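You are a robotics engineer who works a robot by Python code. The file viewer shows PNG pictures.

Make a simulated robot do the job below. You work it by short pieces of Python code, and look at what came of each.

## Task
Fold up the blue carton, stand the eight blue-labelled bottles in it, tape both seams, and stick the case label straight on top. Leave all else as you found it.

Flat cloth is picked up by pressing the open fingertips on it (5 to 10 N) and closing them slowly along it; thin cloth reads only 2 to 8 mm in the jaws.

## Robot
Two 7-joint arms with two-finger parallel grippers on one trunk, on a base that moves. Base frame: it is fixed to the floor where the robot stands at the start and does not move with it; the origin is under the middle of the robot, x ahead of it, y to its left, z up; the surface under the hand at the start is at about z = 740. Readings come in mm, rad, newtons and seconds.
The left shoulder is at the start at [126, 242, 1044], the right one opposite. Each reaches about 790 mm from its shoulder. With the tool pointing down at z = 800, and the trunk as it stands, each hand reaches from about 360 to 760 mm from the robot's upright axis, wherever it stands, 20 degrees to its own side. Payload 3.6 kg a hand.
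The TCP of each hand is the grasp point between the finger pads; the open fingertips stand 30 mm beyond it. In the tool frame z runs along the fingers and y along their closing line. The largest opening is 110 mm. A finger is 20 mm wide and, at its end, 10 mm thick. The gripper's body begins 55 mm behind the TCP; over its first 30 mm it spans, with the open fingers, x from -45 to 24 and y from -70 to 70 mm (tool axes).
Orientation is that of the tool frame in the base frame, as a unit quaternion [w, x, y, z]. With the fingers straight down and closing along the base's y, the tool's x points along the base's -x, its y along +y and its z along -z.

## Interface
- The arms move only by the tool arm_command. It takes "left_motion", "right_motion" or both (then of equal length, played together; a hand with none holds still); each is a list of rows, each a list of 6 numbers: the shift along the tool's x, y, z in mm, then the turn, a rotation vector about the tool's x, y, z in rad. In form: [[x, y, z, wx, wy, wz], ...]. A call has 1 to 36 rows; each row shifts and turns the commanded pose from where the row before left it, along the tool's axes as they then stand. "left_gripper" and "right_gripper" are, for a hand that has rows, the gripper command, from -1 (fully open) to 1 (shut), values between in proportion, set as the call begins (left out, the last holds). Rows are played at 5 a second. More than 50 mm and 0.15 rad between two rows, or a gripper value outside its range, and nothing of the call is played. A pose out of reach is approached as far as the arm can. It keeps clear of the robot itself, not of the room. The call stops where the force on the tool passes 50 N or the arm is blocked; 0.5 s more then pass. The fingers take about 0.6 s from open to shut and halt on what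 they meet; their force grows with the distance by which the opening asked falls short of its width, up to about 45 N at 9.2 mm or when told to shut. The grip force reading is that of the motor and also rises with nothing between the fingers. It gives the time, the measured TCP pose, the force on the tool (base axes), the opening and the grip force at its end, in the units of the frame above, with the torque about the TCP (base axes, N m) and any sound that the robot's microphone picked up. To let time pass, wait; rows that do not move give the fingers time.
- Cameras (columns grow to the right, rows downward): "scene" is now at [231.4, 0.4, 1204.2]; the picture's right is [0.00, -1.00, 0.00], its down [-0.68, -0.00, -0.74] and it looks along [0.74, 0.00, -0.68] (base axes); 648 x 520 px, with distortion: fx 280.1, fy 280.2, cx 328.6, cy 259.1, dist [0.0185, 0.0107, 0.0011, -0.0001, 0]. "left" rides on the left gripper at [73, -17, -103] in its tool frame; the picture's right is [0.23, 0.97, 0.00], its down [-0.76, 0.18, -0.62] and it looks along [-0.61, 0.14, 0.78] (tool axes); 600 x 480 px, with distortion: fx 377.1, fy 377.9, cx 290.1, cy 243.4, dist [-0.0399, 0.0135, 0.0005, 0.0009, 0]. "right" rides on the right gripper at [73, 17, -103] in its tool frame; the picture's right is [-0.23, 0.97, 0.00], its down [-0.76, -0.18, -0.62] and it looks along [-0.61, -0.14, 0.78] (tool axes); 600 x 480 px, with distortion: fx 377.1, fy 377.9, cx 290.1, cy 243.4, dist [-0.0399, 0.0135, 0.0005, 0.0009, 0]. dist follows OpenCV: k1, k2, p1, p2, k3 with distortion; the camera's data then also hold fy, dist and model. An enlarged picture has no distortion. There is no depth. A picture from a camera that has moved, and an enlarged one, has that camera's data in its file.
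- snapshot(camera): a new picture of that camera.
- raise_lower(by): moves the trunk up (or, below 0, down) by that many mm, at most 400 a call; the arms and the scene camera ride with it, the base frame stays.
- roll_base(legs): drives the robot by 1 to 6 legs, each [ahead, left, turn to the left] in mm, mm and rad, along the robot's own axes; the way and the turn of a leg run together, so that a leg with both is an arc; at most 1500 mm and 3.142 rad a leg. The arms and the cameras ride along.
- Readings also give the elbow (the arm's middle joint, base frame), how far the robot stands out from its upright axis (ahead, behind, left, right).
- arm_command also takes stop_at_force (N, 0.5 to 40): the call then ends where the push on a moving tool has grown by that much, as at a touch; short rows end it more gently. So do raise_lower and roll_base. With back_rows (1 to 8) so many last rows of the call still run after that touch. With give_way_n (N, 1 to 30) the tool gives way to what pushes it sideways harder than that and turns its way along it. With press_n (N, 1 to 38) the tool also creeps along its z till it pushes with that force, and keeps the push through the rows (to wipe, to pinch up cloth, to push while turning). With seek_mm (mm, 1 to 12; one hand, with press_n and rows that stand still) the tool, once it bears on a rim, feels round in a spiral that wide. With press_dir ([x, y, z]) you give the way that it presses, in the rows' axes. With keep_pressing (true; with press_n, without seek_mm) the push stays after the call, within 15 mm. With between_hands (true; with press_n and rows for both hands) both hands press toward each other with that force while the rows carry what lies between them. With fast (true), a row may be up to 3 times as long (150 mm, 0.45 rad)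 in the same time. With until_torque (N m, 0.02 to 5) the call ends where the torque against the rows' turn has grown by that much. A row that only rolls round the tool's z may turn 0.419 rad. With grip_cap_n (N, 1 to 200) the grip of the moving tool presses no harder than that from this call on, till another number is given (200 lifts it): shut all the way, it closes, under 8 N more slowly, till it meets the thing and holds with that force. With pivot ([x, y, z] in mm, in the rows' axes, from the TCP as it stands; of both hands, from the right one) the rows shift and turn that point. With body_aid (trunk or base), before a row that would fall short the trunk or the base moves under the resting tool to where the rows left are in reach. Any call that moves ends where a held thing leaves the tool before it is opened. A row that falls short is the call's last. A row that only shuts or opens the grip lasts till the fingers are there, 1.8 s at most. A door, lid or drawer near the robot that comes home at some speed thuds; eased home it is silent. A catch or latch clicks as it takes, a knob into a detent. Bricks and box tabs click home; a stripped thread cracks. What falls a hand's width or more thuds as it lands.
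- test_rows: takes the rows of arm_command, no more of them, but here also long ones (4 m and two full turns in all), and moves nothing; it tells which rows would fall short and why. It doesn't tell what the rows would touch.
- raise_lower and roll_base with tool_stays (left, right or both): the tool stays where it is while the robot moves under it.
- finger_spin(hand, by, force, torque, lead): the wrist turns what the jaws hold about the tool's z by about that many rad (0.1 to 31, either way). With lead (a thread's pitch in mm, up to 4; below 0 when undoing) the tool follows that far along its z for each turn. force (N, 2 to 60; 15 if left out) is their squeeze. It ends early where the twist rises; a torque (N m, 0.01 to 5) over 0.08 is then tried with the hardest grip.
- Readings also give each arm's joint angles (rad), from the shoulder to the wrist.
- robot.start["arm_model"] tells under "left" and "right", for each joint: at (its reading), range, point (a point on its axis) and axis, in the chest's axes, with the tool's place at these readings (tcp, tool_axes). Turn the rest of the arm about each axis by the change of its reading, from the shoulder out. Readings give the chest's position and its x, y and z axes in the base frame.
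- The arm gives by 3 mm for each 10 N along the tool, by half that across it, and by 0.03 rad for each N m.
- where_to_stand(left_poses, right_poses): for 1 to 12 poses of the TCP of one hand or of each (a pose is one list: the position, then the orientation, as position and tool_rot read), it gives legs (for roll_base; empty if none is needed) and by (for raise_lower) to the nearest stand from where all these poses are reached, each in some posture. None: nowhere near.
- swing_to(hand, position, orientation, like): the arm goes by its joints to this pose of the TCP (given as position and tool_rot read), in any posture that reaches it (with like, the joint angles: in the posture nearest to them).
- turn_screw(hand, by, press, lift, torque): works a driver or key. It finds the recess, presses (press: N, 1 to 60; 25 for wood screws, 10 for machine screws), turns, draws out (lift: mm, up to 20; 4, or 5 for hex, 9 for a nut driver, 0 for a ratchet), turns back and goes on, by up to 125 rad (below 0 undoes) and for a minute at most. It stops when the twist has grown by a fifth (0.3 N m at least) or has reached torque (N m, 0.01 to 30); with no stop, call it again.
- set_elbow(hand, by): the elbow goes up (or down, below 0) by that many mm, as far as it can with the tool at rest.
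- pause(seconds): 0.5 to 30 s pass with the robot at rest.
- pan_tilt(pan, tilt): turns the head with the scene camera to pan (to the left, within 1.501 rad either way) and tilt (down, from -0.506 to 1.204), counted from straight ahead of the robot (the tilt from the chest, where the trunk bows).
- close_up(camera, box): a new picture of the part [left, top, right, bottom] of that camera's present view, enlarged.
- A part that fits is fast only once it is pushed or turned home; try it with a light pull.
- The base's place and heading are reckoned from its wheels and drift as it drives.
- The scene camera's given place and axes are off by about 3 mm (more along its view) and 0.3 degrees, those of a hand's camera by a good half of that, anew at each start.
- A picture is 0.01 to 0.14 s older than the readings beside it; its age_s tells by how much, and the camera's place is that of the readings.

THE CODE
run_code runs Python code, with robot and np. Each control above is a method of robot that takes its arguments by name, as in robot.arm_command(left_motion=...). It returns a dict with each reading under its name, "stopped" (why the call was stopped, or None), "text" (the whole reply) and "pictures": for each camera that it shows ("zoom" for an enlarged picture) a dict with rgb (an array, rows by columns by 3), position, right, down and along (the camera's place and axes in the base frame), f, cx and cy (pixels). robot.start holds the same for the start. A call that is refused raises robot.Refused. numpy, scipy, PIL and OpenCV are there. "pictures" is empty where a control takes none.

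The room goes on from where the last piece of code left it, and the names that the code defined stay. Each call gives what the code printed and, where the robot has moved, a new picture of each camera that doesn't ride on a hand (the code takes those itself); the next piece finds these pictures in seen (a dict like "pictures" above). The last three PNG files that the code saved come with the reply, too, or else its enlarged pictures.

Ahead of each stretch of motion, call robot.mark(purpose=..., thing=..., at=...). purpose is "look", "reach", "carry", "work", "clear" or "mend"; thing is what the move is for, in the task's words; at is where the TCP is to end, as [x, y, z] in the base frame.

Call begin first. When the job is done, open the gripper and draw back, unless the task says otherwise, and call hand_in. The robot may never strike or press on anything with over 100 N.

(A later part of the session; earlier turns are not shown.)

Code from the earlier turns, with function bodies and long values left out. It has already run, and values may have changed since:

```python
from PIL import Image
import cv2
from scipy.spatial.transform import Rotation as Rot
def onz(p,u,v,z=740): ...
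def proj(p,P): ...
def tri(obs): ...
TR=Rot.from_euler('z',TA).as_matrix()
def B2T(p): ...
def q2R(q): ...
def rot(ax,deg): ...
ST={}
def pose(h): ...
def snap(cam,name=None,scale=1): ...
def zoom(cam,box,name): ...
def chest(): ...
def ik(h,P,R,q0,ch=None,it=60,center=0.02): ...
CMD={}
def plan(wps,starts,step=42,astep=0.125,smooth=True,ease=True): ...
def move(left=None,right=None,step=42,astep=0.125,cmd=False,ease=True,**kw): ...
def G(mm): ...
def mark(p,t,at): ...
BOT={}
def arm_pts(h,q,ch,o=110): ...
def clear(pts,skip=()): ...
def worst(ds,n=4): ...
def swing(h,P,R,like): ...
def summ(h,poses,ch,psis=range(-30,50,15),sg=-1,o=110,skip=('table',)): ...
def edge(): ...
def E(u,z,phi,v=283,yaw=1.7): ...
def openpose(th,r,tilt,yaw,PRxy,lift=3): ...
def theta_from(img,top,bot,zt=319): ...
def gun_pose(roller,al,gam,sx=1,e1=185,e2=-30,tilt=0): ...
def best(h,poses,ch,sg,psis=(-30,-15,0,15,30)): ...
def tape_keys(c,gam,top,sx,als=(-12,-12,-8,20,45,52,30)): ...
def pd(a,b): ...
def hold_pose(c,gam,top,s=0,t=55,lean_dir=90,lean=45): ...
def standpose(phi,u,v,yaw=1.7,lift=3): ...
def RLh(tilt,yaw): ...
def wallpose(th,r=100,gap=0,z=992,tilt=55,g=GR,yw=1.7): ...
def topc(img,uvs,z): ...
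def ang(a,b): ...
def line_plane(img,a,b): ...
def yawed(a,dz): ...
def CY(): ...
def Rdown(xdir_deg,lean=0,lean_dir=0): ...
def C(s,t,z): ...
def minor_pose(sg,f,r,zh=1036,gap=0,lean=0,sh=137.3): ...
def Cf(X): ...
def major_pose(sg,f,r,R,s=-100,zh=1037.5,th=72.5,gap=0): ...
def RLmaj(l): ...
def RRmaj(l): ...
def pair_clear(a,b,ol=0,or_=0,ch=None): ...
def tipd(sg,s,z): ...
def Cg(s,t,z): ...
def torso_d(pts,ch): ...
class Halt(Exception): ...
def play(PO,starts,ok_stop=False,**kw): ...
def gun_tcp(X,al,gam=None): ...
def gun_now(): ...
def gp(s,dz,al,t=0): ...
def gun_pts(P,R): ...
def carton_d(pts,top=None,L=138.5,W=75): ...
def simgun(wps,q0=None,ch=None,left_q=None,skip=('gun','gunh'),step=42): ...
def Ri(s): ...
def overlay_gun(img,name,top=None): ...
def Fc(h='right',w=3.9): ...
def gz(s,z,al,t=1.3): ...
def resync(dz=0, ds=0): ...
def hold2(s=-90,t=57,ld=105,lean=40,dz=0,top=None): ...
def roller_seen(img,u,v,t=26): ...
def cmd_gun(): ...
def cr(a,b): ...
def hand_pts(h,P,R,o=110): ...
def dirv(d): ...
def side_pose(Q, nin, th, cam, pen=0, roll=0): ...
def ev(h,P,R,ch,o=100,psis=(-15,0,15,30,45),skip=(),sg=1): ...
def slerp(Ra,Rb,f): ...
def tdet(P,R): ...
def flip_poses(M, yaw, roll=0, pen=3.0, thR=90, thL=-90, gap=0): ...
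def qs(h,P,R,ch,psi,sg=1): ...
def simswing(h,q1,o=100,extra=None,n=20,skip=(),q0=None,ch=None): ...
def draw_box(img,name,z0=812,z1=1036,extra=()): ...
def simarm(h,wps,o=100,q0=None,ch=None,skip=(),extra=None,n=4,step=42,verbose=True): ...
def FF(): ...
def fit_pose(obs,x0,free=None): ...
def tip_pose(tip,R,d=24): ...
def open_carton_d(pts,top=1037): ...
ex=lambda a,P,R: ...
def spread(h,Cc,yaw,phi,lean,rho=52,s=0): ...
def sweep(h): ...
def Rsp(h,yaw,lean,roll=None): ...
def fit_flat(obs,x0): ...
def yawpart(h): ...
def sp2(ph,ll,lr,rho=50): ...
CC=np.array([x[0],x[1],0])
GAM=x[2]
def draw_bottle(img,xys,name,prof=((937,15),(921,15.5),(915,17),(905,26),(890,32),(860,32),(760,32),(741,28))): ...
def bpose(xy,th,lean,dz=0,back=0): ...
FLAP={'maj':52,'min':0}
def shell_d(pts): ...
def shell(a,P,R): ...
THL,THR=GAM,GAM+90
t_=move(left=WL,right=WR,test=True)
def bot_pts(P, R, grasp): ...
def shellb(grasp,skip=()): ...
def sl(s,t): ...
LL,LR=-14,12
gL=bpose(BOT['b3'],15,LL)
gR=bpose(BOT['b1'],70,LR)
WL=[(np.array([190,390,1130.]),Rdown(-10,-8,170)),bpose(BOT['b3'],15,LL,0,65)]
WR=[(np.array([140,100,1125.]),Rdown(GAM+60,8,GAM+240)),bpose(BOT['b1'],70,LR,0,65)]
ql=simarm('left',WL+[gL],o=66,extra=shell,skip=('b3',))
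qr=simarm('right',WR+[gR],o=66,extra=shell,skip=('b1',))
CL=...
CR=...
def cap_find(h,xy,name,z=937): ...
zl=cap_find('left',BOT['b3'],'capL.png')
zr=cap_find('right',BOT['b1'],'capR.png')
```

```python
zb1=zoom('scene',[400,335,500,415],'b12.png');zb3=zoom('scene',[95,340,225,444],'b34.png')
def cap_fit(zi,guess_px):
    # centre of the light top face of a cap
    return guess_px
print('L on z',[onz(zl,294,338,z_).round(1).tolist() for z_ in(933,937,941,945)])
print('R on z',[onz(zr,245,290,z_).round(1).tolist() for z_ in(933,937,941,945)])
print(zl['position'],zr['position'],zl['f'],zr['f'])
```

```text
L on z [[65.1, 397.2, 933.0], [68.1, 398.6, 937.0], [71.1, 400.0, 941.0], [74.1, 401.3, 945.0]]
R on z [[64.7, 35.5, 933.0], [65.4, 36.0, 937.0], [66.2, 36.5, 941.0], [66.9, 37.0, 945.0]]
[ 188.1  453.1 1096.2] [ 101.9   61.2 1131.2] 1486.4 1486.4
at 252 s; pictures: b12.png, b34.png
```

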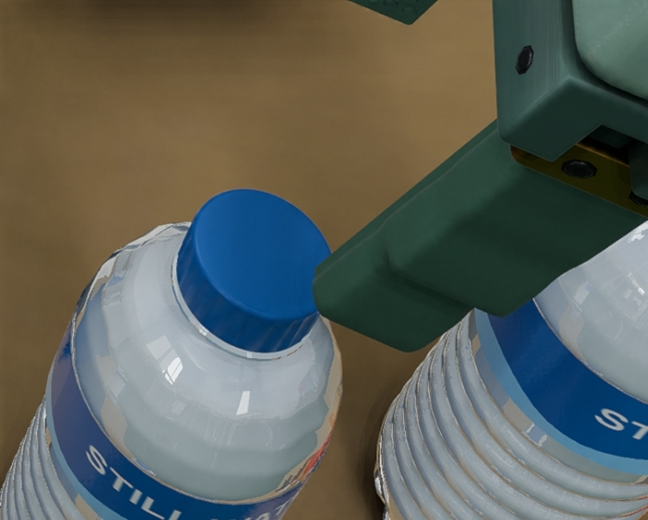

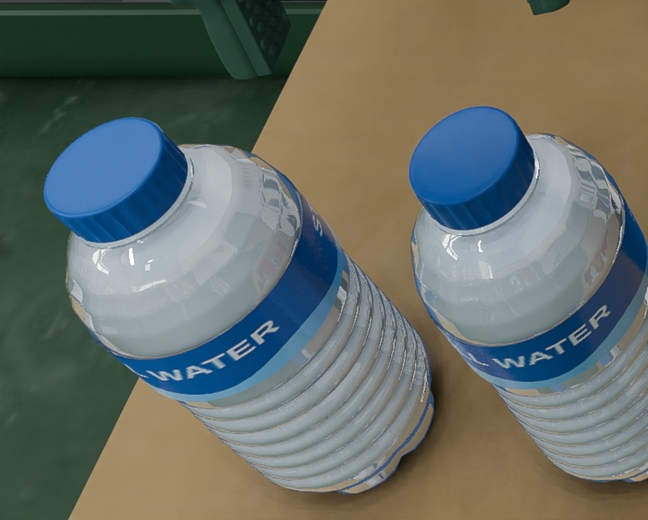

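```python
print(tri([(zb3,465,155),(zl,294,338)]),onz(zb3,465,155,937));print(tri([(zb1,263,255),(zr,245,290)]),onz(zb1,263,255,937))
def draw_fingers(img,name,hands=('left','right'),im=None):
    im=np.ascontiguousarray(img['rgb'].astype(np.uint8)).copy() if im is None else im
    for h in hands:
        P,R=pose(h);o=ST[h+'_opening']/2
        cs=[[(-10,sg*o,-50),(-10,sg*o,30),(10,sg*o,30),(10,sg*o,-50)] for sg in(1,-1)]+[[(-10,sg*(o+10),0),(-10,sg*(o+10),30),(10,sg*(o+10),30),(10,sg*(o+10),0)] for sg in(1,-1)]+[[(24,52,-58),(24,-52,-58),(-24,-52,-58),(-24,52,-58),(24,52,-58)]]
        for c in cs:
            X=np.array(c,float)@R.T+P
            if ((X-img['position'])@img['along']).min()>5: cv2.polylines(im,[np.round(proj(img,X)*8).astype(np.int32)],False,(255,255,0),1,cv2.LINE_AA,3)
    Image.fromarray(im).save(name)
za=zoom('scene',[75,230,255,374],'fl.png');draw_fingers(za,'fl.png',('left',))
zc=zoom('scene',[420,265,600,409],'fr.png');draw_fingers(zc,'fr.png',('right',))
c1=zoom('left',[0,60,600,400],'fL.png');draw_fingers(c1,'fL.png',('left',))
```

```text
(array([ 76.2, 400.6, 946.4]), [1.5, 1.5]) [ 81.8 404.1 937. ]
(array([ 68.5,  39.5, 948.6]), [2.1, 2.1]) [ 74.9  36.7 937. ]
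at 252 s; pictures: fl.png, fr.png, fL.png
```

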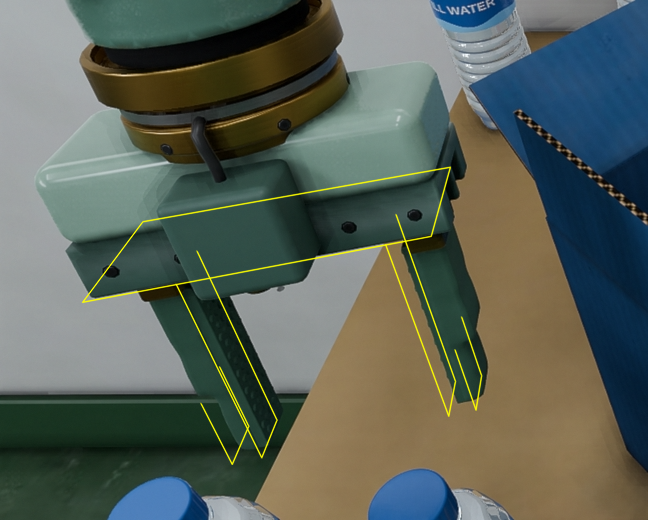

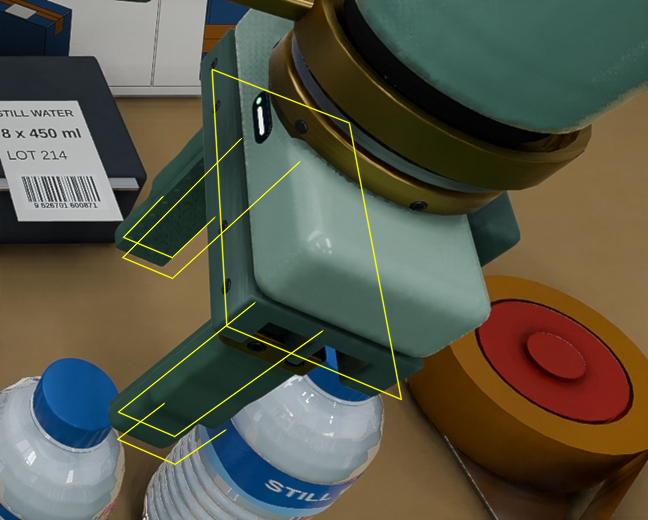

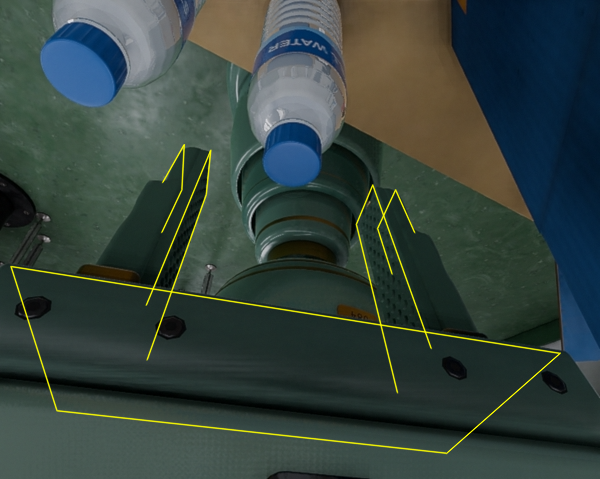

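```python
CAPZ=945
def bpose(xy,th,lean,dz=0,back=0):
    R=Rdown(th,lean,th+180);return (np.array([xy[0],xy[1],CAPZ-8.5+dz])-(22.5+back)*R[:,2],R)
BOT['b3']=np.array([74.6,402.5]);BOT['b1']=np.array([67.3,37.5])
gL=bpose(BOT['b3'],15,LL);gR=bpose(BOT['b1'],70,LR)
r=move(left=[bpose(BOT['b3'],15,LL,0,25),gL],right=[bpose(BOT['b1'],70,LR,0,25),gR],step=22,hold=1)
za=zoom('scene',[120,300,250,404],'fl.png');zc=zoom('scene',[390,320,520,424],'fr.png')
c1=zoom('left',[130,130,490,380],'fL.png');c2=zoom('right',[110,130,470,380],'fR.png')
Image.fromarray(np.vstack([np.array(Image.open('fL.png').resize((600,417))),np.array(Image.open('fR.png').resize((600,417)))])).save('fLR.png')
Image.open('fl.png').save('fl.png');Image.open('fr.png').save('fr.png')
```

```text
t 253.2 stopped: None
left p [ 80.7 402.7 960.3] z [-0.23, -0.06, -0.97] x [0.94, 0.25, -0.24] F [-0.4 -0.6  0.1] M [0.0, 0.02, -0.02] open 65.8 gf 0.0
   q [2.14, 0.83, -2.15, 2.13, -1.64, 1.46, 0.96] elbow [   1.4  657.6 1247.1]
right p [ 63.9  30.5 955.4] z [0.07, 0.2, -0.98] x [0.34, 0.92, 0.21] F [-0.1 -0.1 -0.1] M [-0.02, -0.01, -0.01] open 66.0 gf 0.0
   q [2.13, 0.9, -2.12, 2.41, -1.97, 1.21, -0.09] elbow [ -13.8 -271.9 1239.5]
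  >> left joints allow a turn about the tool's z of: [3.84, -2.094]
  >> right joints allow a turn about the tool's z of: [3.316, -2.967]
at 253 s; pictures: scene, fLR.png, fl.png, fr.png
```

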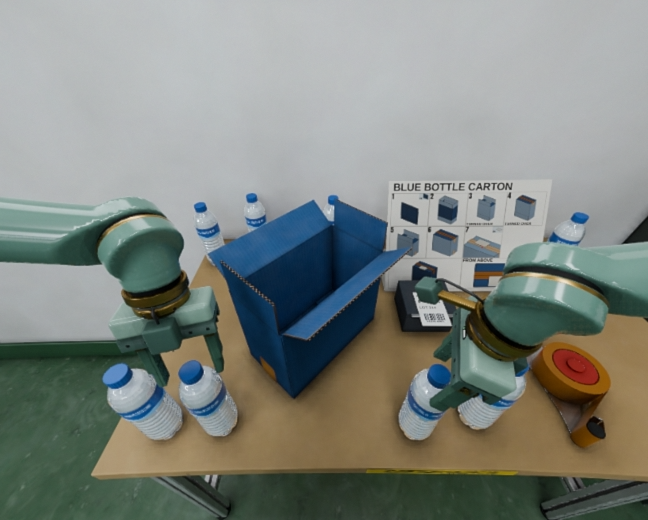

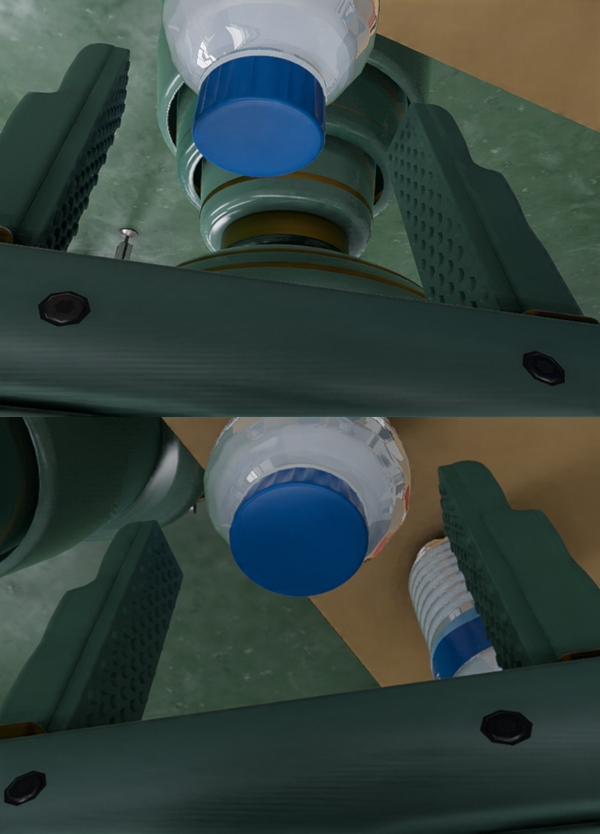

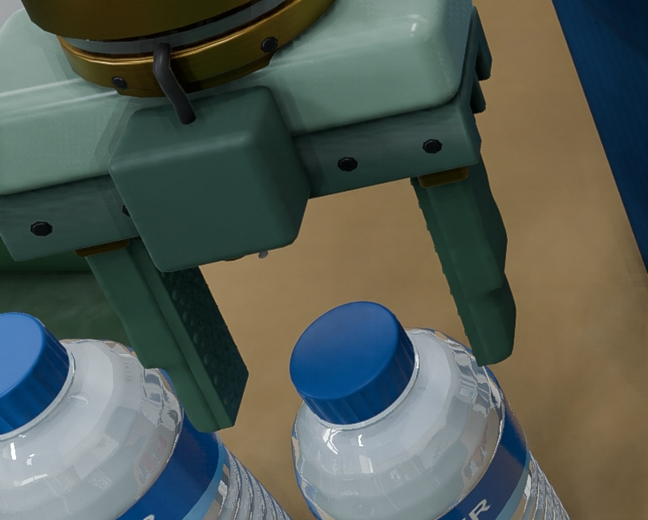

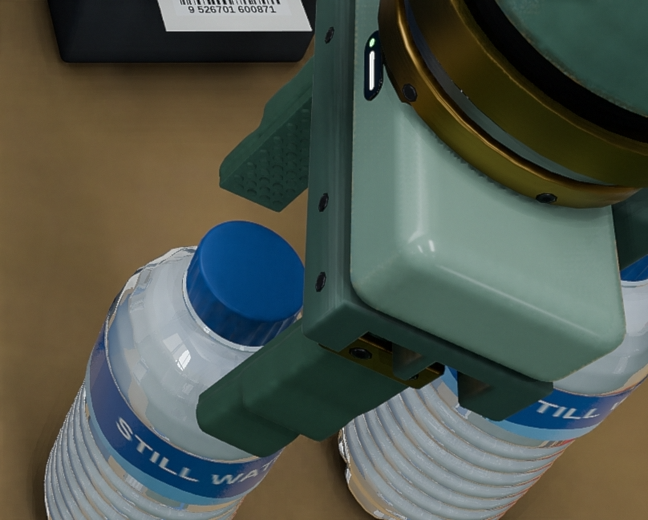

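```python
print(c1['rgb'].shape,c1['f'])
k=c1['rgb'].shape[0]/417
def rel(h,views):
    P,R=pose(h);tipc=P+30*R[:,2];obs=[]
    for img,tp,cp in views:
        off=np.array(tp)-proj(img,[tipc])[0];print('  offset px',off.round(1),'mm',(off/img['f']*((tipc-img['position'])@img['along'])).round(1));obs.append((img,*(np.array(cp)-off)))
    X,res=tri(obs);print(h,X,res,'tool',((X-P)@R).round(1));return X
XL=rel('left',[(c1,(263,104.3*k),(258,137*k)),(za,(362,369),(346,350))])
# right: tips (155,521),(182,572) and (438,469),(441,523) in the stacked picture
XR=rel('right',[(c2,(304,(521.3-417)*k),(299,(540-417)*k)),(zc,((221+280)/2*.5+(200+257)/2*.5+3,(186+212)/2*.5+(395+424)/2*.5),(253,270))])
```

```text
(479, 600, 3) 620.8
  offset px [-5.9  4.4] mm [-1.4  1.1]
  offset px [  9.8 -16.5] mm [ 2.9 -4.9]
left [ 73.3 401.3 943.6] [0.1, 0.1] tool [-3.3 -0.5 18. ]
  offset px [2.4 4.2] mm [0.6 1. ]
  offset px [-10.2 -14.4] mm [-3.  -4.2]
right [ 66.8  38.  945.6] [0.4, 0.4] tool [ 5.7  0.1 11.3]
at 253 s; pictures: none, as the robot has not moved
```

```python
CAPZ=944.5;BOT['b3']=np.array([73.3,401.3]);BOT['b1']=np.array([66.8,38.0])
gL=bpose(BOT['b3'],15,LL);gR=bpose(BOT['b1'],70,LR)
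r=move(left=[gL],right=[gR],lg=1,rg=1,hold=3)
_zoom0,_snap0=zoom,snap
def fixcam(img,cam):
    img=dict(img)
    if cam=='scene':
        s=_snap0('scene');Q=rot(s['right'],-0.27);img['position']=img['position']-5.2*s['along']
        for k_ in('right','down','along'): img[k_]=Q@img[k_]
    else:
        s=_snap0(cam);d={'left':(-1.4,1.0),'right':(0.6,1.0)}[cam]
        img['position']=img['position']-d[0]*s['right']-d[1]*s['down']
    return img
def zoom(cam,box,name): return fixcam(_zoom0(cam,box,name),cam)
def snap(cam,name=None,scale=1): return fixcam(_snap0(cam,name,scale),cam)
za=zoom('scene',[120,300,250,404],'fl.png');zc=zoom('scene',[390,320,520,424],'fr.png')
draw_fingers(za,'fl.png',('left',));draw_fingers(zc,'fr.png',('right',))
c1=zoom('left',[130,130,490,380],'fL.png');draw_fingers(c1,'fL.png',('left',))
```

```text
t 254.7 stopped: None
left p [ 78.1 401.7 958.3] z [-0.24, -0.06, -0.97] x [0.94, 0.25, -0.24] F [0.9 0.9 4.1] M [-0.01, 0.02, -0.02] open 30.7 gf 45.0
   q [2.14, 0.83, -2.15, 2.14, -1.64, 1.47, 0.96] elbow [   1.5  652.  1246.4]
right p [ 65.4  34.4 961.1] z [0.07, 0.19, -0.98] x [0.34, 0.92, 0.2] F [-0.9  0.1  0.1] M [-0.04, -0.0, 0.03] open 30.4 gf 44.8
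   q [2.13, 0.88, -2.11, 2.4, -1.96, 1.22, -0.09] elbow [ -12.3 -268.9 1242.5]
  >> left_mean force: [0.21, 0.76, 4.03]
  >> right_mean force: [-0.09, 0.17, -0.07]
  >> left joints allow a turn about the tool's z of: [3.84, -2.094]
  >> right joints allow a turn about the tool's z of: [3.84, -2.967]
at 255 s; pictures: scene, fl.png, fr.png, fL.png
```

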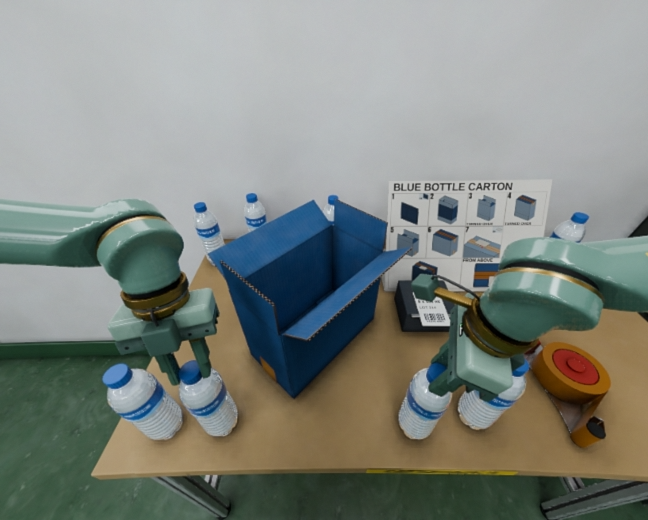

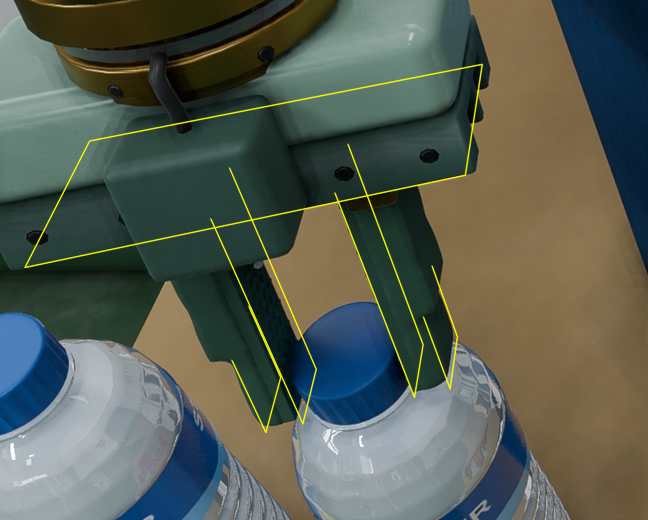

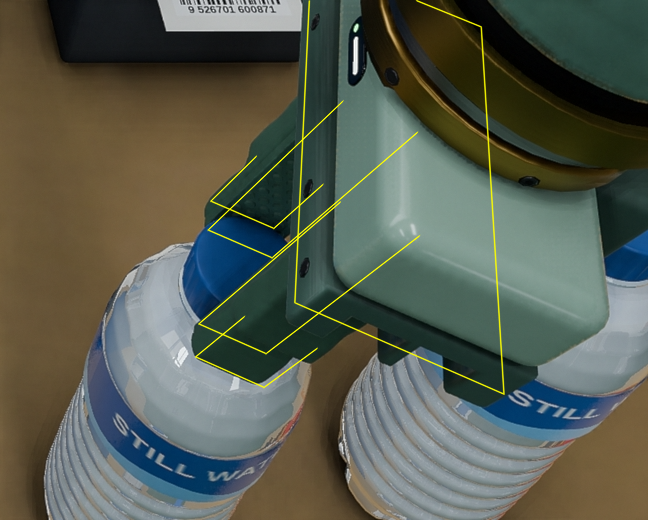

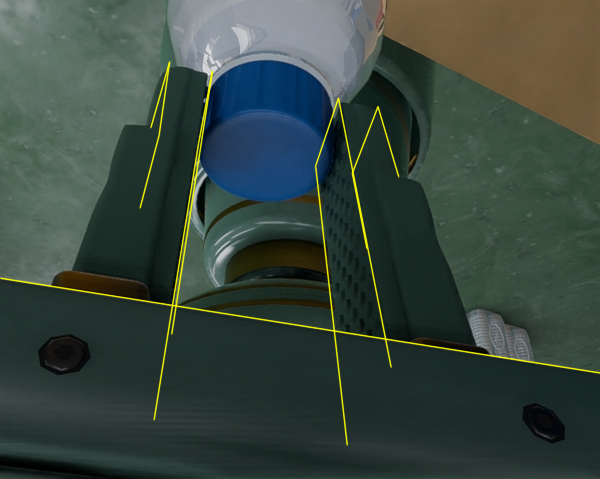

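```python
zt=zoom('scene',[170,170,440,420],'carton81.png')
obs=[(zt,(299,477),(-137,-74,3)),(zt,(468,309),(137,-74,3)),(zt,(208,380),(-137,74,3)),(zt,(273,345),(-137,-74,221)),(zt,(381,113),(135,72,223)),(zt,(487,168),(135,-72,223))]
HG={}
def took(h,b,th):
    P,R=pose(h);HG[h]=(P,R,BOT[b].copy(),th);del BOT[b]
def hp(h,xy,th,dz):
    P0,R0,xy0,th0=HG[h];Q=rot([0,0,1],th-th0);return (np.r_[xy,dz]+Q@(P0-np.r_[xy0,0]),Q@R0)
took('left','b3',15);took('right','b1',70)
x=fit_flat(obs,[268,228,-43])
im=np.array(Image.open('carton81.png'))
for _,px,_ in obs: cv2.circle(im,px,3,(255,0,0),1)
Image.fromarray(im).save('carton81.png')
```

```text
[267.6 231.6 -43.5] res [-0.4 -4.2 -2.2 -1.3  2.9 -1.1  0.9  2.8 -1.1  1.9 -0.7  4.2]
at 255 s; pictures: carton81.png
```

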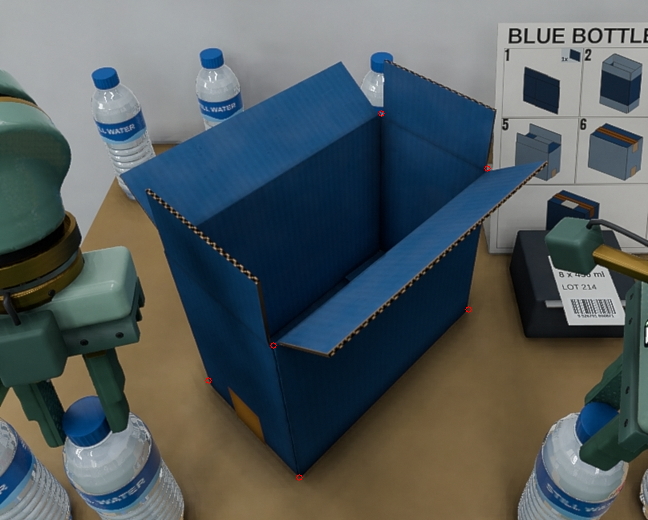

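```python
CC=np.array([267.6,231.6,0]);GAM=-43.5;THL,THR=GAM,GAM+90
CL=[hp('left',HG['left'][2],15,60),hp('left',sl(-235,-10),THL+20,270),hp('left',sl(-190,-15),THL+10,312),hp('left',sl(-82,-22),THL,312),hp('left',sl(-82,-22),THL,245)]
simarm('left',CL,o=31,extra=shellb(HG['left'][:3]),n=5)
mark('carry','bottle into the carton',hp('left',sl(-101,-36.5),THL,7)[0])
r=move(left=CL,step=44,hold=2)
c1=snap('left','L82.png',1.6)
zs=zoom('scene',[170,60,440,330],'S82.png')
```

```text
left rows 14 ikerr 0 mg 0.29 q [2.4, 0.1, -2.0, 1.1, -1.7, 2.4, -0.7] [('B_minor', 18), ('B_major', 29), ('B_b4', 40), ('c_minor', 54), ('b4', 67)]
t 258.2 stopped: None
left p [ 197.8  273.2 1202.8] z [-0.18, 0.16, -0.97] x [0.71, -0.67, -0.24] F [ 0.1 -0.4 -3.8] M [0.0, 0.0, 0.02] open 30.7 gf 44.9
   q [2.45, 0.1, -2.05, 1.15, -1.58, 2.28, -0.72] elbow [  30.5  447.6 1365. ]
right p [ 65.9  34.6 960.9] z [0.07, 0.19, -0.98] x [0.34, 0.92, 0.2] F [-0.9 -0.7  0.1] M [-0.01, 0.0, 0.03] open 30.2 gf 44.3
   q [2.13, 0.88, -2.11, 2.4, -1.96, 1.22, -0.09] elbow [ -12.3 -268.9 1242.5]
  >> left_mean force: [-0.03, 0.05, -5.3]
  >> right_mean force: [-0.05, -0.13, -0.12]
  >> left joints allow a turn about the tool's z of: [2.269, -3.665]
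at 258 s; pictures: scene, L82.png, S82.png
```

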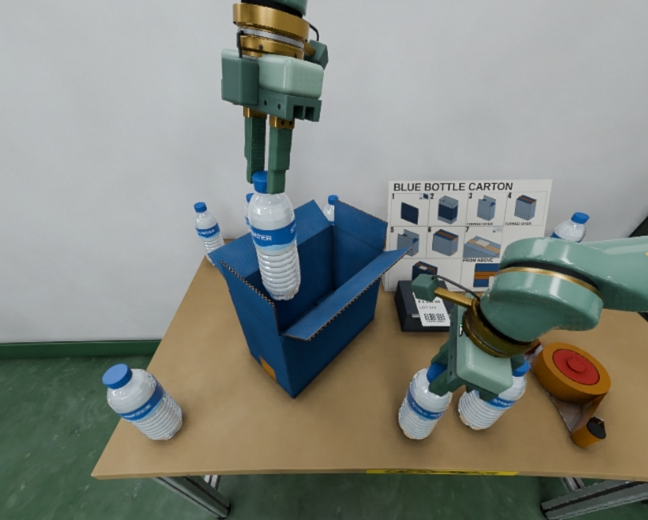

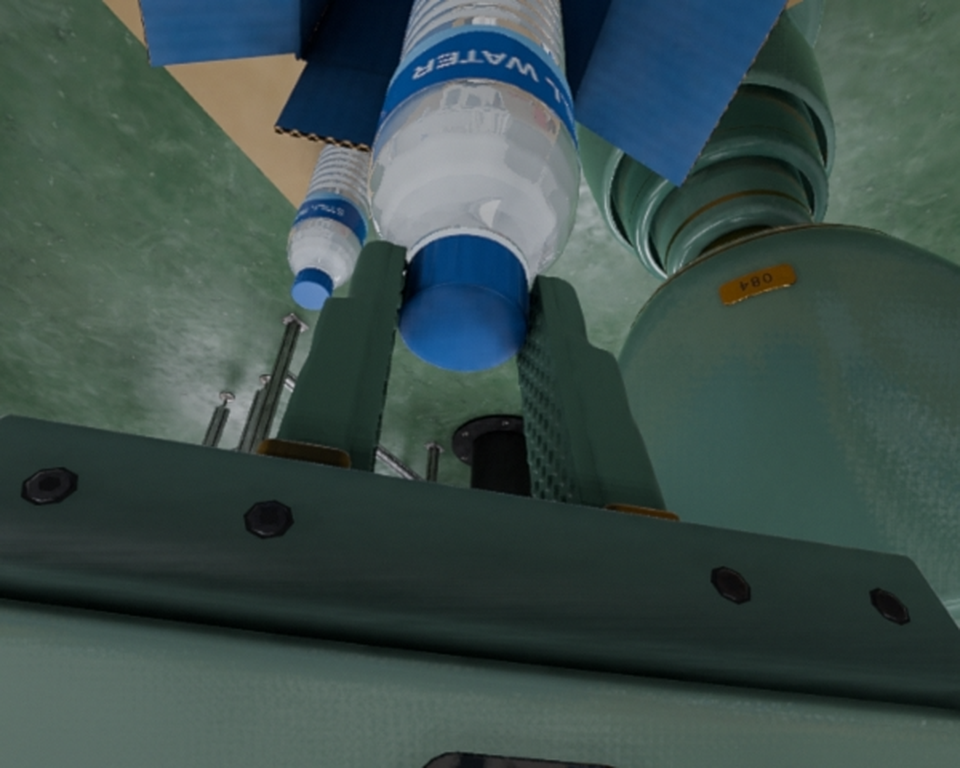

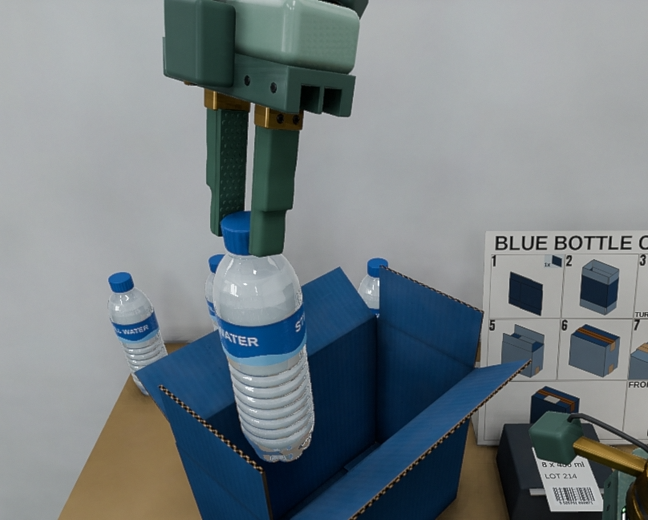

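```python
PROF=((944.5,15.3),(927.5,15.5),(895,31),(860,31.7),(810,31.7),(760,31.7),(741,27))
def held_xf(h):
    P0,R0,xy0,th0=HG[h];P,R=pose(h);return lambda X:((np.array(X)+np.r_[xy0,0]-P0)@R0)@R.T+P
def held_now(h):
    f=held_xf(h);return Cf(f([0,0,944.5])),Cf(f([0,0,740]))
def overlay(img,name,hands=(),placed=(),scale=1,gamma=1,wz=966):
    im=cv2.resize((255*(img['rgb']/255.)**gamma).astype(np.uint8),None,fx=scale,fy=scale,interpolation=cv2.INTER_CUBIC);th=np.linspace(0,2*np.pi,50)
    def pl(X,col):
        X=np.array(X)
        if len(X)<20: X=np.vstack([np.linspace(X[i],X[i+1],10) for i in range(len(X)-1)])
        d=X-img['position'];ok=(d@img['along'])/np.linalg.norm(d,axis=1)>0.55
        if ok.sum()>1: cv2.polylines(im,[np.round(((proj(img,X[ok])+.5)*scale-.5)*8).astype(np.int32)],False,col,1,cv2.LINE_AA,3)
    for h in hands:
        f=held_xf(h)
        for z_,r_ in PROF: pl(f(np.c_[r_*np.cos(th),r_*np.sin(th),th*0+z_]),(255,0,0))
    for xy in placed: pl(np.c_[xy[0]+15.3*np.cos(th),xy[1]+15.3*np.sin(th),th*0+xy[2]],(0,255,0))
    cs=[(-135,-72),(135,-72),(135,72),(-135,72)]
    pl([C(s,t,wz) for s,t in cs+cs[:1]],(255,255,0))
    for s,t in cs: pl([C(s,t,747),C(s,t,wz)],(255,255,0))
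    for sg in(1,-1): pl([C(sg*137,68,1034),C(sg*137,-68,1034)],(255,255,0))
    Image.fromarray(im).save(name)
print(held_now('left'))
overlay(c1,'L82o.png',['left'],scale=1.6,gamma=.7);overlay(zs,'S82o.png',['left'],scale=1.5,gamma=.7)
```

```text
(array([ -84. ,  -17.1, 1189. ]), array([-83.5, -18.3, 984.5]))
at 258 s; pictures: L82o.png, S82o.png
```

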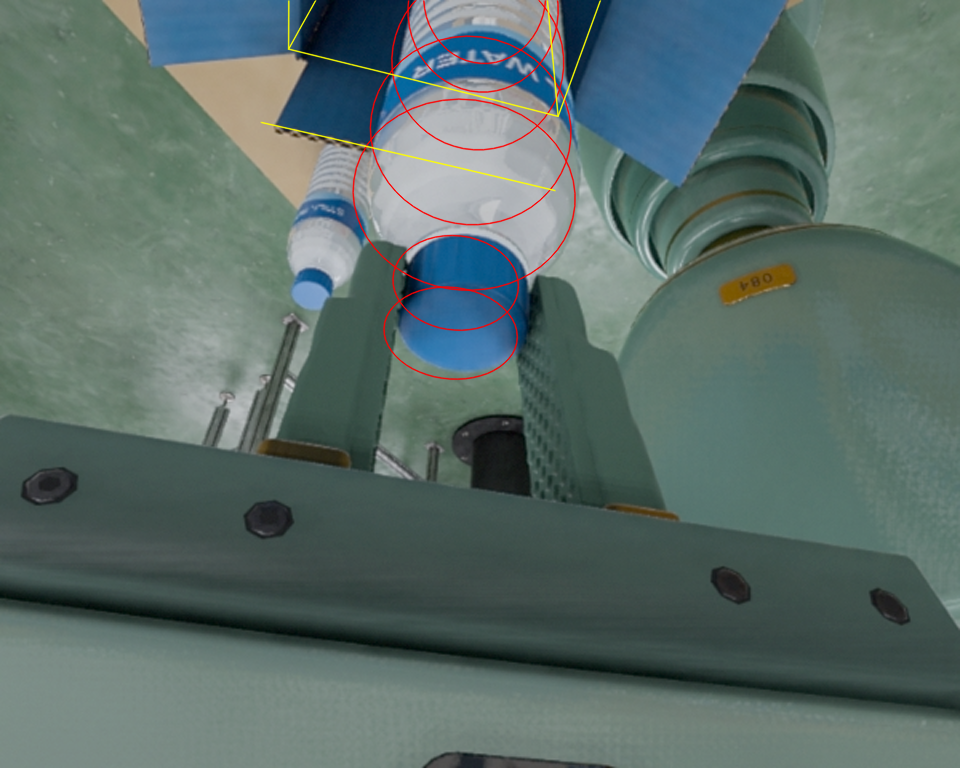

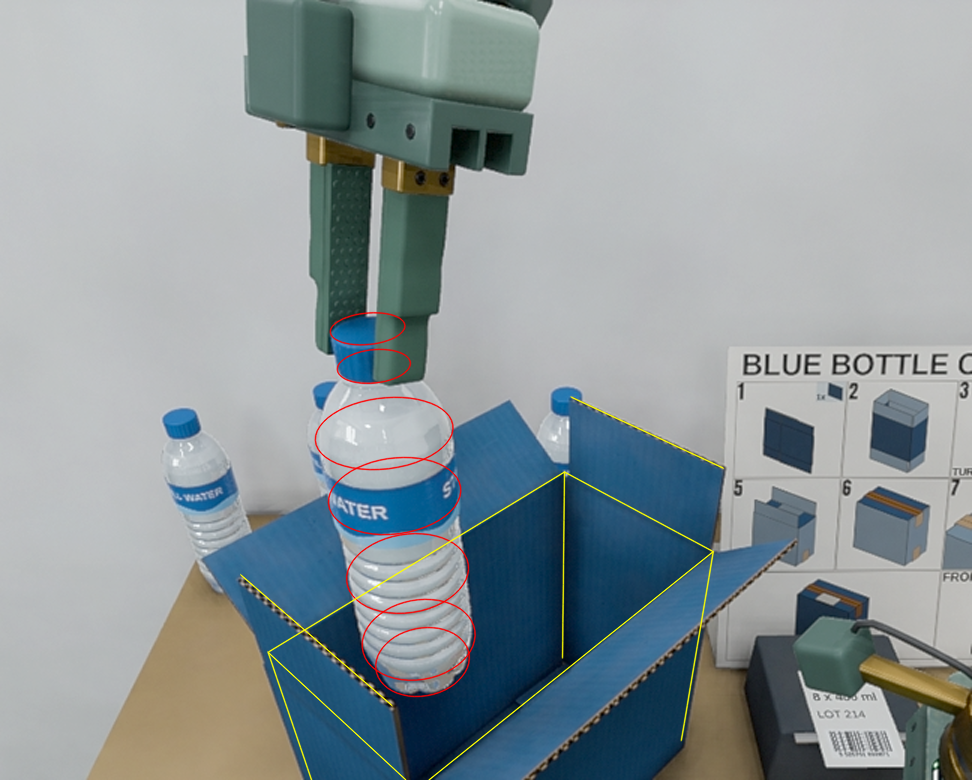

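```python
def fixcam(img,cam):
    img=dict(img);s=_snap0(cam)
    if cam=='scene':
        Q=rot(s['right'],-0.27);img['position']=img['position']-5.2*s['along']
        for k_ in('right','down','along'): img[k_]=Q@img[k_]
    else:
        d={'left':(0.9,0.3),'right':(0.3,0.5)}[cam];img['position']=img['position']-d[0]*s['right']-d[1]*s['down']
    return img
CC=np.array([266,231,0.])
DL=[hp('left',sl(-88,-27),THL,170),hp('left',sl(-97,-33),THL,80),hp('left',sl(-100,-36),THL,25)]
CRw=[hp('right',HG['right'][2],70,70),hp('right',sl(-15,-275),THR+15,160),hp('right',sl(-20,-265),THR+10,240)]
ql=simarm('left',DL,o=31,extra=shell);qr=simarm('right',CRw,o=31,extra=shellb(HG['right'][:3]));ch=chest();print(pd(arm_pts('left',ql,ch,31),arm_pts('right',qr,ch,31)))
r=move(left=DL,right=CRw,step=34,hold=2);print(held_now('left'))
c1=snap('left');overlay(c1,'L83o.png',['left'],scale=1.6,gamma=.5)
```

```text
left rows 7 ikerr 0 mg 0.54 q [2.0, 0.3, -1.9, 1.6, -1.8, 1.9, -0.1] [('c_wall', 9), ('c_major', 9), ('c_minor', 20), ('table', 212)]
right rows 7 ikerr 0 mg 0.11 q [2.3, 0.8, -1.5, 2.1, -1.6, 2.0, -0.2] [('B_b2', 59), ('b2', 92), ('B_major', 101), ('c_major', 103)]
150.88860593806137
t 261.0 stopped: None
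left p [170.6 267.9 982.8] z [-0.17, 0.18, -0.97] x [0.7, -0.67, -0.25] F [ 0.8 -0.1 -4.4] M [-0.03, -0.02, 0.01] open 30.7 gf 45.6
   q [2.05, 0.22, -2.01, 1.57, -1.67, 1.74, -0.11] elbow [  83.2  481.  1256.8]
right p [  64.8   50.5 1201.4] z [0.11, 0.17, -0.98] x [0.54, 0.82, 0.2] F [-0.1 -0.1 -5.1] M [-0.02, 0.0, 0.0] open 30.2 gf 44.2
   q [2.61, 0.81, -1.78, 2.13, -1.44, 1.74, -0.25] elbow [ -62.6 -246.4 1348.1]
  >> left_mean force: [-0.13, -0.11, -4.39]
  >> right_mean force: [-0.02, -0.01, -4.56]
  >> left joints allow a turn about the tool's z of: [2.793, -3.142]
  >> right joints allow a turn about the tool's z of: [3.316, -2.618]
(array([-99.4, -38. , 969. ]), array([-100.1,  -37.3,  764.5]))
at 261 s; pictures: scene, L83o.png
```

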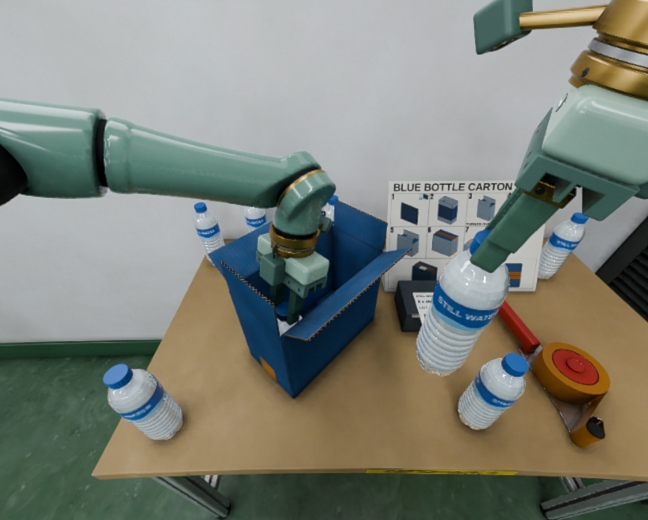

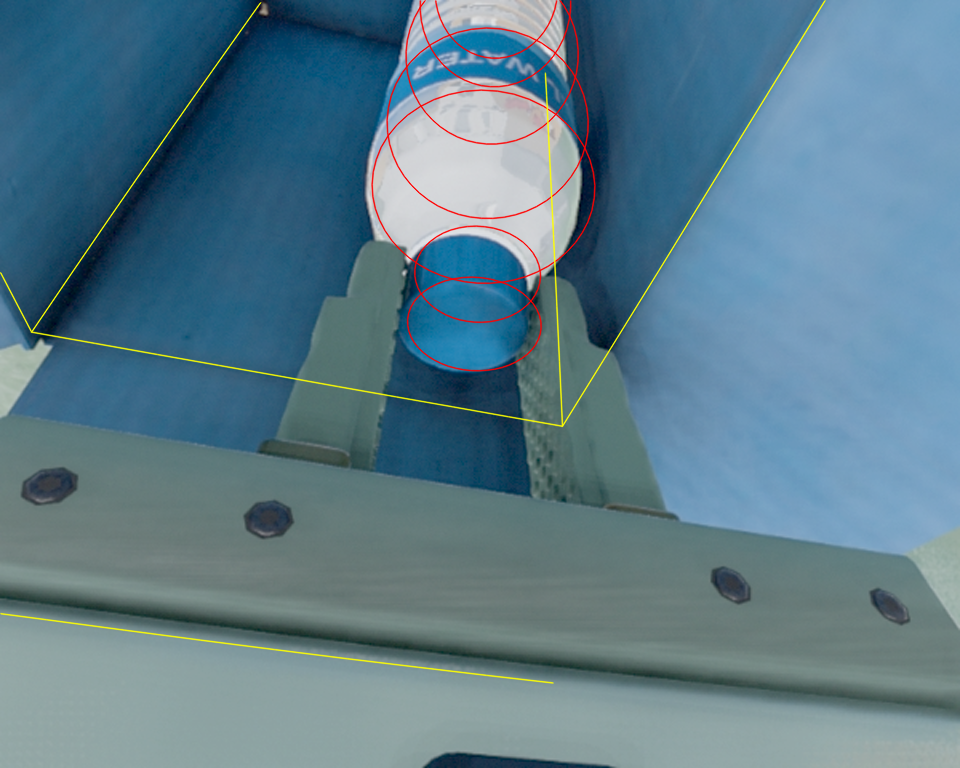

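```python
s_=robot.snapshot(camera='left'); print(s_['text']); print(ST['left_position'],ST['right_position'])
pc=s_['pictures']['left'];Pb=np.array(ST['left_position']);q_=ST['left_tool_rot'];Rb=Rot.from_quat([*q_[1:],q_[0]]).as_matrix();print((np.array(pc['position'])-Pb)@Rb)
```

```text
taken
[537.6, 329.9, 982.8] [464.7, 99.4, 1201.4]
[  71.2  -19.1 -102.8]
at 261 s; pictures: none, as the robot has not moved
```

```python
MOUNT={}
for h in('left','right'):
    pc=robot.start['pictures'][h];Pb=np.array(robot.start[h+'_position']);Rb=q2R(robot.start[h+'_tool_rot'])
    Rc=np.array([pc['right'],pc['down'],pc['along']]).T;MOUNT[h]=((np.array(pc['position'])-Pb)@Rb,Rb.T@Rc);print(MOUNT[h][0],MOUNT[h][1].round(3).tolist())
def cam_pose(h):
    pc=robot.snapshot(camera=h)['pictures'][h];Rc=np.array([pc['right'],pc['down'],pc['along']]).T
    Rb=Rot.from_matrix(Rc@MOUNT[h][1].T).as_matrix();return np.array(pc['position'])-Rb@MOUNT[h][0],Rb
for h in('left','right'):
    for i in range(2):
        Pb,Rb=cam_pose(h);print(h,(B2T(Pb)-pose(h)[0]).round(2),np.degrees(Rot.from_matrix(TR.T@Rb@pose(h)[1].T).as_rotvec()).round(2).tolist(),'vs cmd',(B2T(Pb)-CMD[h][0]).round(1))
```

```text
[  72.   -16.5 -103.8] [[0.227, -0.759, -0.61], [0.974, 0.179, 0.141], [0.002, -0.626, 0.78]]
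[  74.    18.1 -104.1] [[-0.226, -0.762, -0.607], [0.974, -0.177, -0.14], [-0.001, -0.623, 0.782]]
left [ 1.2  2.2 -1.2] [-0.28, -0.13, 0.05] vs cmd [ 0.2  0.2 -1.7]
left [ 1.2  2.2 -1.2] [-0.28, -0.13, 0.05] vs cmd [ 0.2  0.2 -1.7]
right [-1.  -0.7 -0.7] [-0.13, -0.11, -0.07] vs cmd [-3.1  0.4 -0.4]
right [-1.  -0.7 -0.7] [-0.13, -0.11, -0.07] vs cmd [-3.1  0.4 -0.4]
at 261 s; pictures: none, as the robot has not moved
```

```python
for h,sg in(('left',-1),('right',1)):
    al=np.array([-0.608,0.14*-sg,0.781]);rt=np.array([0.2265*-sg,0.974,0]);al/=np.linalg.norm(al);rt-=al*(al@rt);rt/=np.linalg.norm(rt)
    MOUNT[h]=(np.array([73,17*sg,-103.]),np.array([rt,np.cross(al,rt),al]).T)
def meas(h):
    Pb,Rb=cam_pose(h);P,R=pose(h);return (0.55*B2T(Pb)+0.45*P,slerp(R,TR.T@Rb,0.55))
def blend(*hs,k=0.6):
    for h in hs or('left','right'):
        P,R=meas(h);P0,R0=CMD[h];print(h,'off',(P-P0).round(1),np.degrees(Rot.from_matrix(R@R0.T).magnitude()).round(2));CMD[h]=(P0+k*(P-P0),slerp(R0,R,k))
def held_xf(h):
    P0,R0,xy0,th0=HG[h];P,R=meas(h);return lambda X:((np.array(X)+np.r_[xy0,0]-P0)@R0)@R.T+P
blend()
r=move(left=[hp('left',sl(-101,-37),THL,12),hp('left',sl(-101,-37),THL,6)],cmd=True,step=8,hold=2);print(held_now('left'),Fc('left',0))
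```

```text
left off [-0.9 -0.7 -0.5] 0.3
right off [-1.9  0.9  0.5] 0.44
t 262.4 stopped: None
left p [170.  267.6 966.4] z [-0.17, 0.18, -0.97] x [0.7, -0.67, -0.25] F [-0.4 -0.   1.5] M [-0.03, 0.0, -0.01] open 30.7 gf 45.2
   q [2.02, 0.21, -2.02, 1.57, -1.68, 1.71, -0.09] elbow [  89.5  480.7 1249.5]
right p [  64.5   50.5 1201.4] z [0.11, 0.17, -0.98] x [0.54, 0.82, 0.2] F [-0.1 -1.3 -4. ] M [-0.03, 0.0, 0.02] open 30.2 gf 44.7
   q [2.61, 0.81, -1.78, 2.13, -1.44, 1.74, -0.25] elbow [ -62.6 -246.4 1348.1]
  >> left_mean force: [-0.82, 0.61, 1.33]
  >> right_mean force: [-0.49, -0.09, -4.66]
  >> left joints allow a turn about the tool's z of: [2.793, -3.142]
(array([-100.1,  -38.4,  952.8]), array([-100.4,  -37.8,  748.3])) [-1.   0.   1.3]
at 262 s; pictures: scene
```

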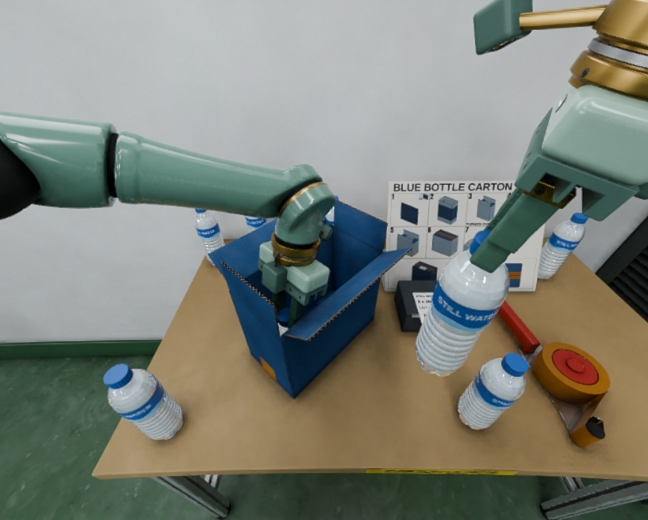

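```python
zs=zoom('scene',[380,200,560,390],'S84.png');overlay(zs,'S84.png',['right'],scale=1.3)
c2=snap('right');overlay(c2,'R84.png',['right'],scale=1.4,gamma=.7)
sc=zoom('scene',[85,340,205,450],'b4.png')
def simboth(WL,WR,ol=66,or_=31,exl=None,exr=None,skl=(),skr=(),step=42,astep=.125,ch=None):
    ch=ch or chest();PO=plan({'left':WL,'right':WR},{h:CMD[h] for h in('left','right')},step,astep);q={h:np.array(ST[h+'_joint angles']) for h in PO};D={h:[] for h in PO};we={h:0 for h in PO}
    for i in range(len(PO['left'])):
        A={}
        for h,o,ex,sk in(('left',ol,exl,skl),('right',or_,exr,skr)):
            P,R=PO[h][i];q[h],e,er,el=ik(h,P,R,q[h],ch,it=14);we[h]=max(we[h],e+300*er);A[h]=arm_pts(h,q[h],ch,o);d=clear(A[h],sk);d.update((ex or shell)(A[h],P,R));D[h].append(d)
        D['left'][-1]['other']=pd(A['left'],A['right'])
    for h in PO: print(h,'rows',len(PO[h]),'err',round(we[h]),q[h].round(1).tolist(),worst(D[h],5))
BOT['b4']=np.array([70,505.]);BOT['b2']=np.array([85.5,-82.5])
Pl,Rl=CMD['left']
XL_=[(Pl-25*Rl[:,2]+[0,0,10],Rl),(Pl-60*Rl[:,2]+[0,0,70],Rl),(np.r_[sl(-200,40),1105],Rdown(-15,LL,165)),bpose(BOT['b4'],10,LL,0,70),bpose(BOT['b4'],10,LL,0,55)]
IR=[CMD['right'],hp('right',sl(-24,-235),THR+6,272),hp('right',sl(-30,-165),THR,288),hp('right',sl(-30,-90),THR,285),hp('right',sl(-28,15),THR,235)]
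simboth(XL_,IR,ol=40,exr=shellb(HG['right'][:3]))
```

```text
left rows 15 err 0 [2.0, 1.2, -1.8, 2.1, -2.0, 2.0, 0.4] [('c_wall', 3), ('c_major', 4), ('c_minor', 24), ('b4', 44), ('other', 83)]
right rows 15 err 0 [2.2, -0.1, -1.7, 0.9, -1.7, 1.9, -0.4] [('B_major', 15), ('B_minor', 74), ('B_b2', 101), ('c_minor', 157), ('c_major', 190)]
at 262 s; pictures: S84.png, R84.png, b4.png
```

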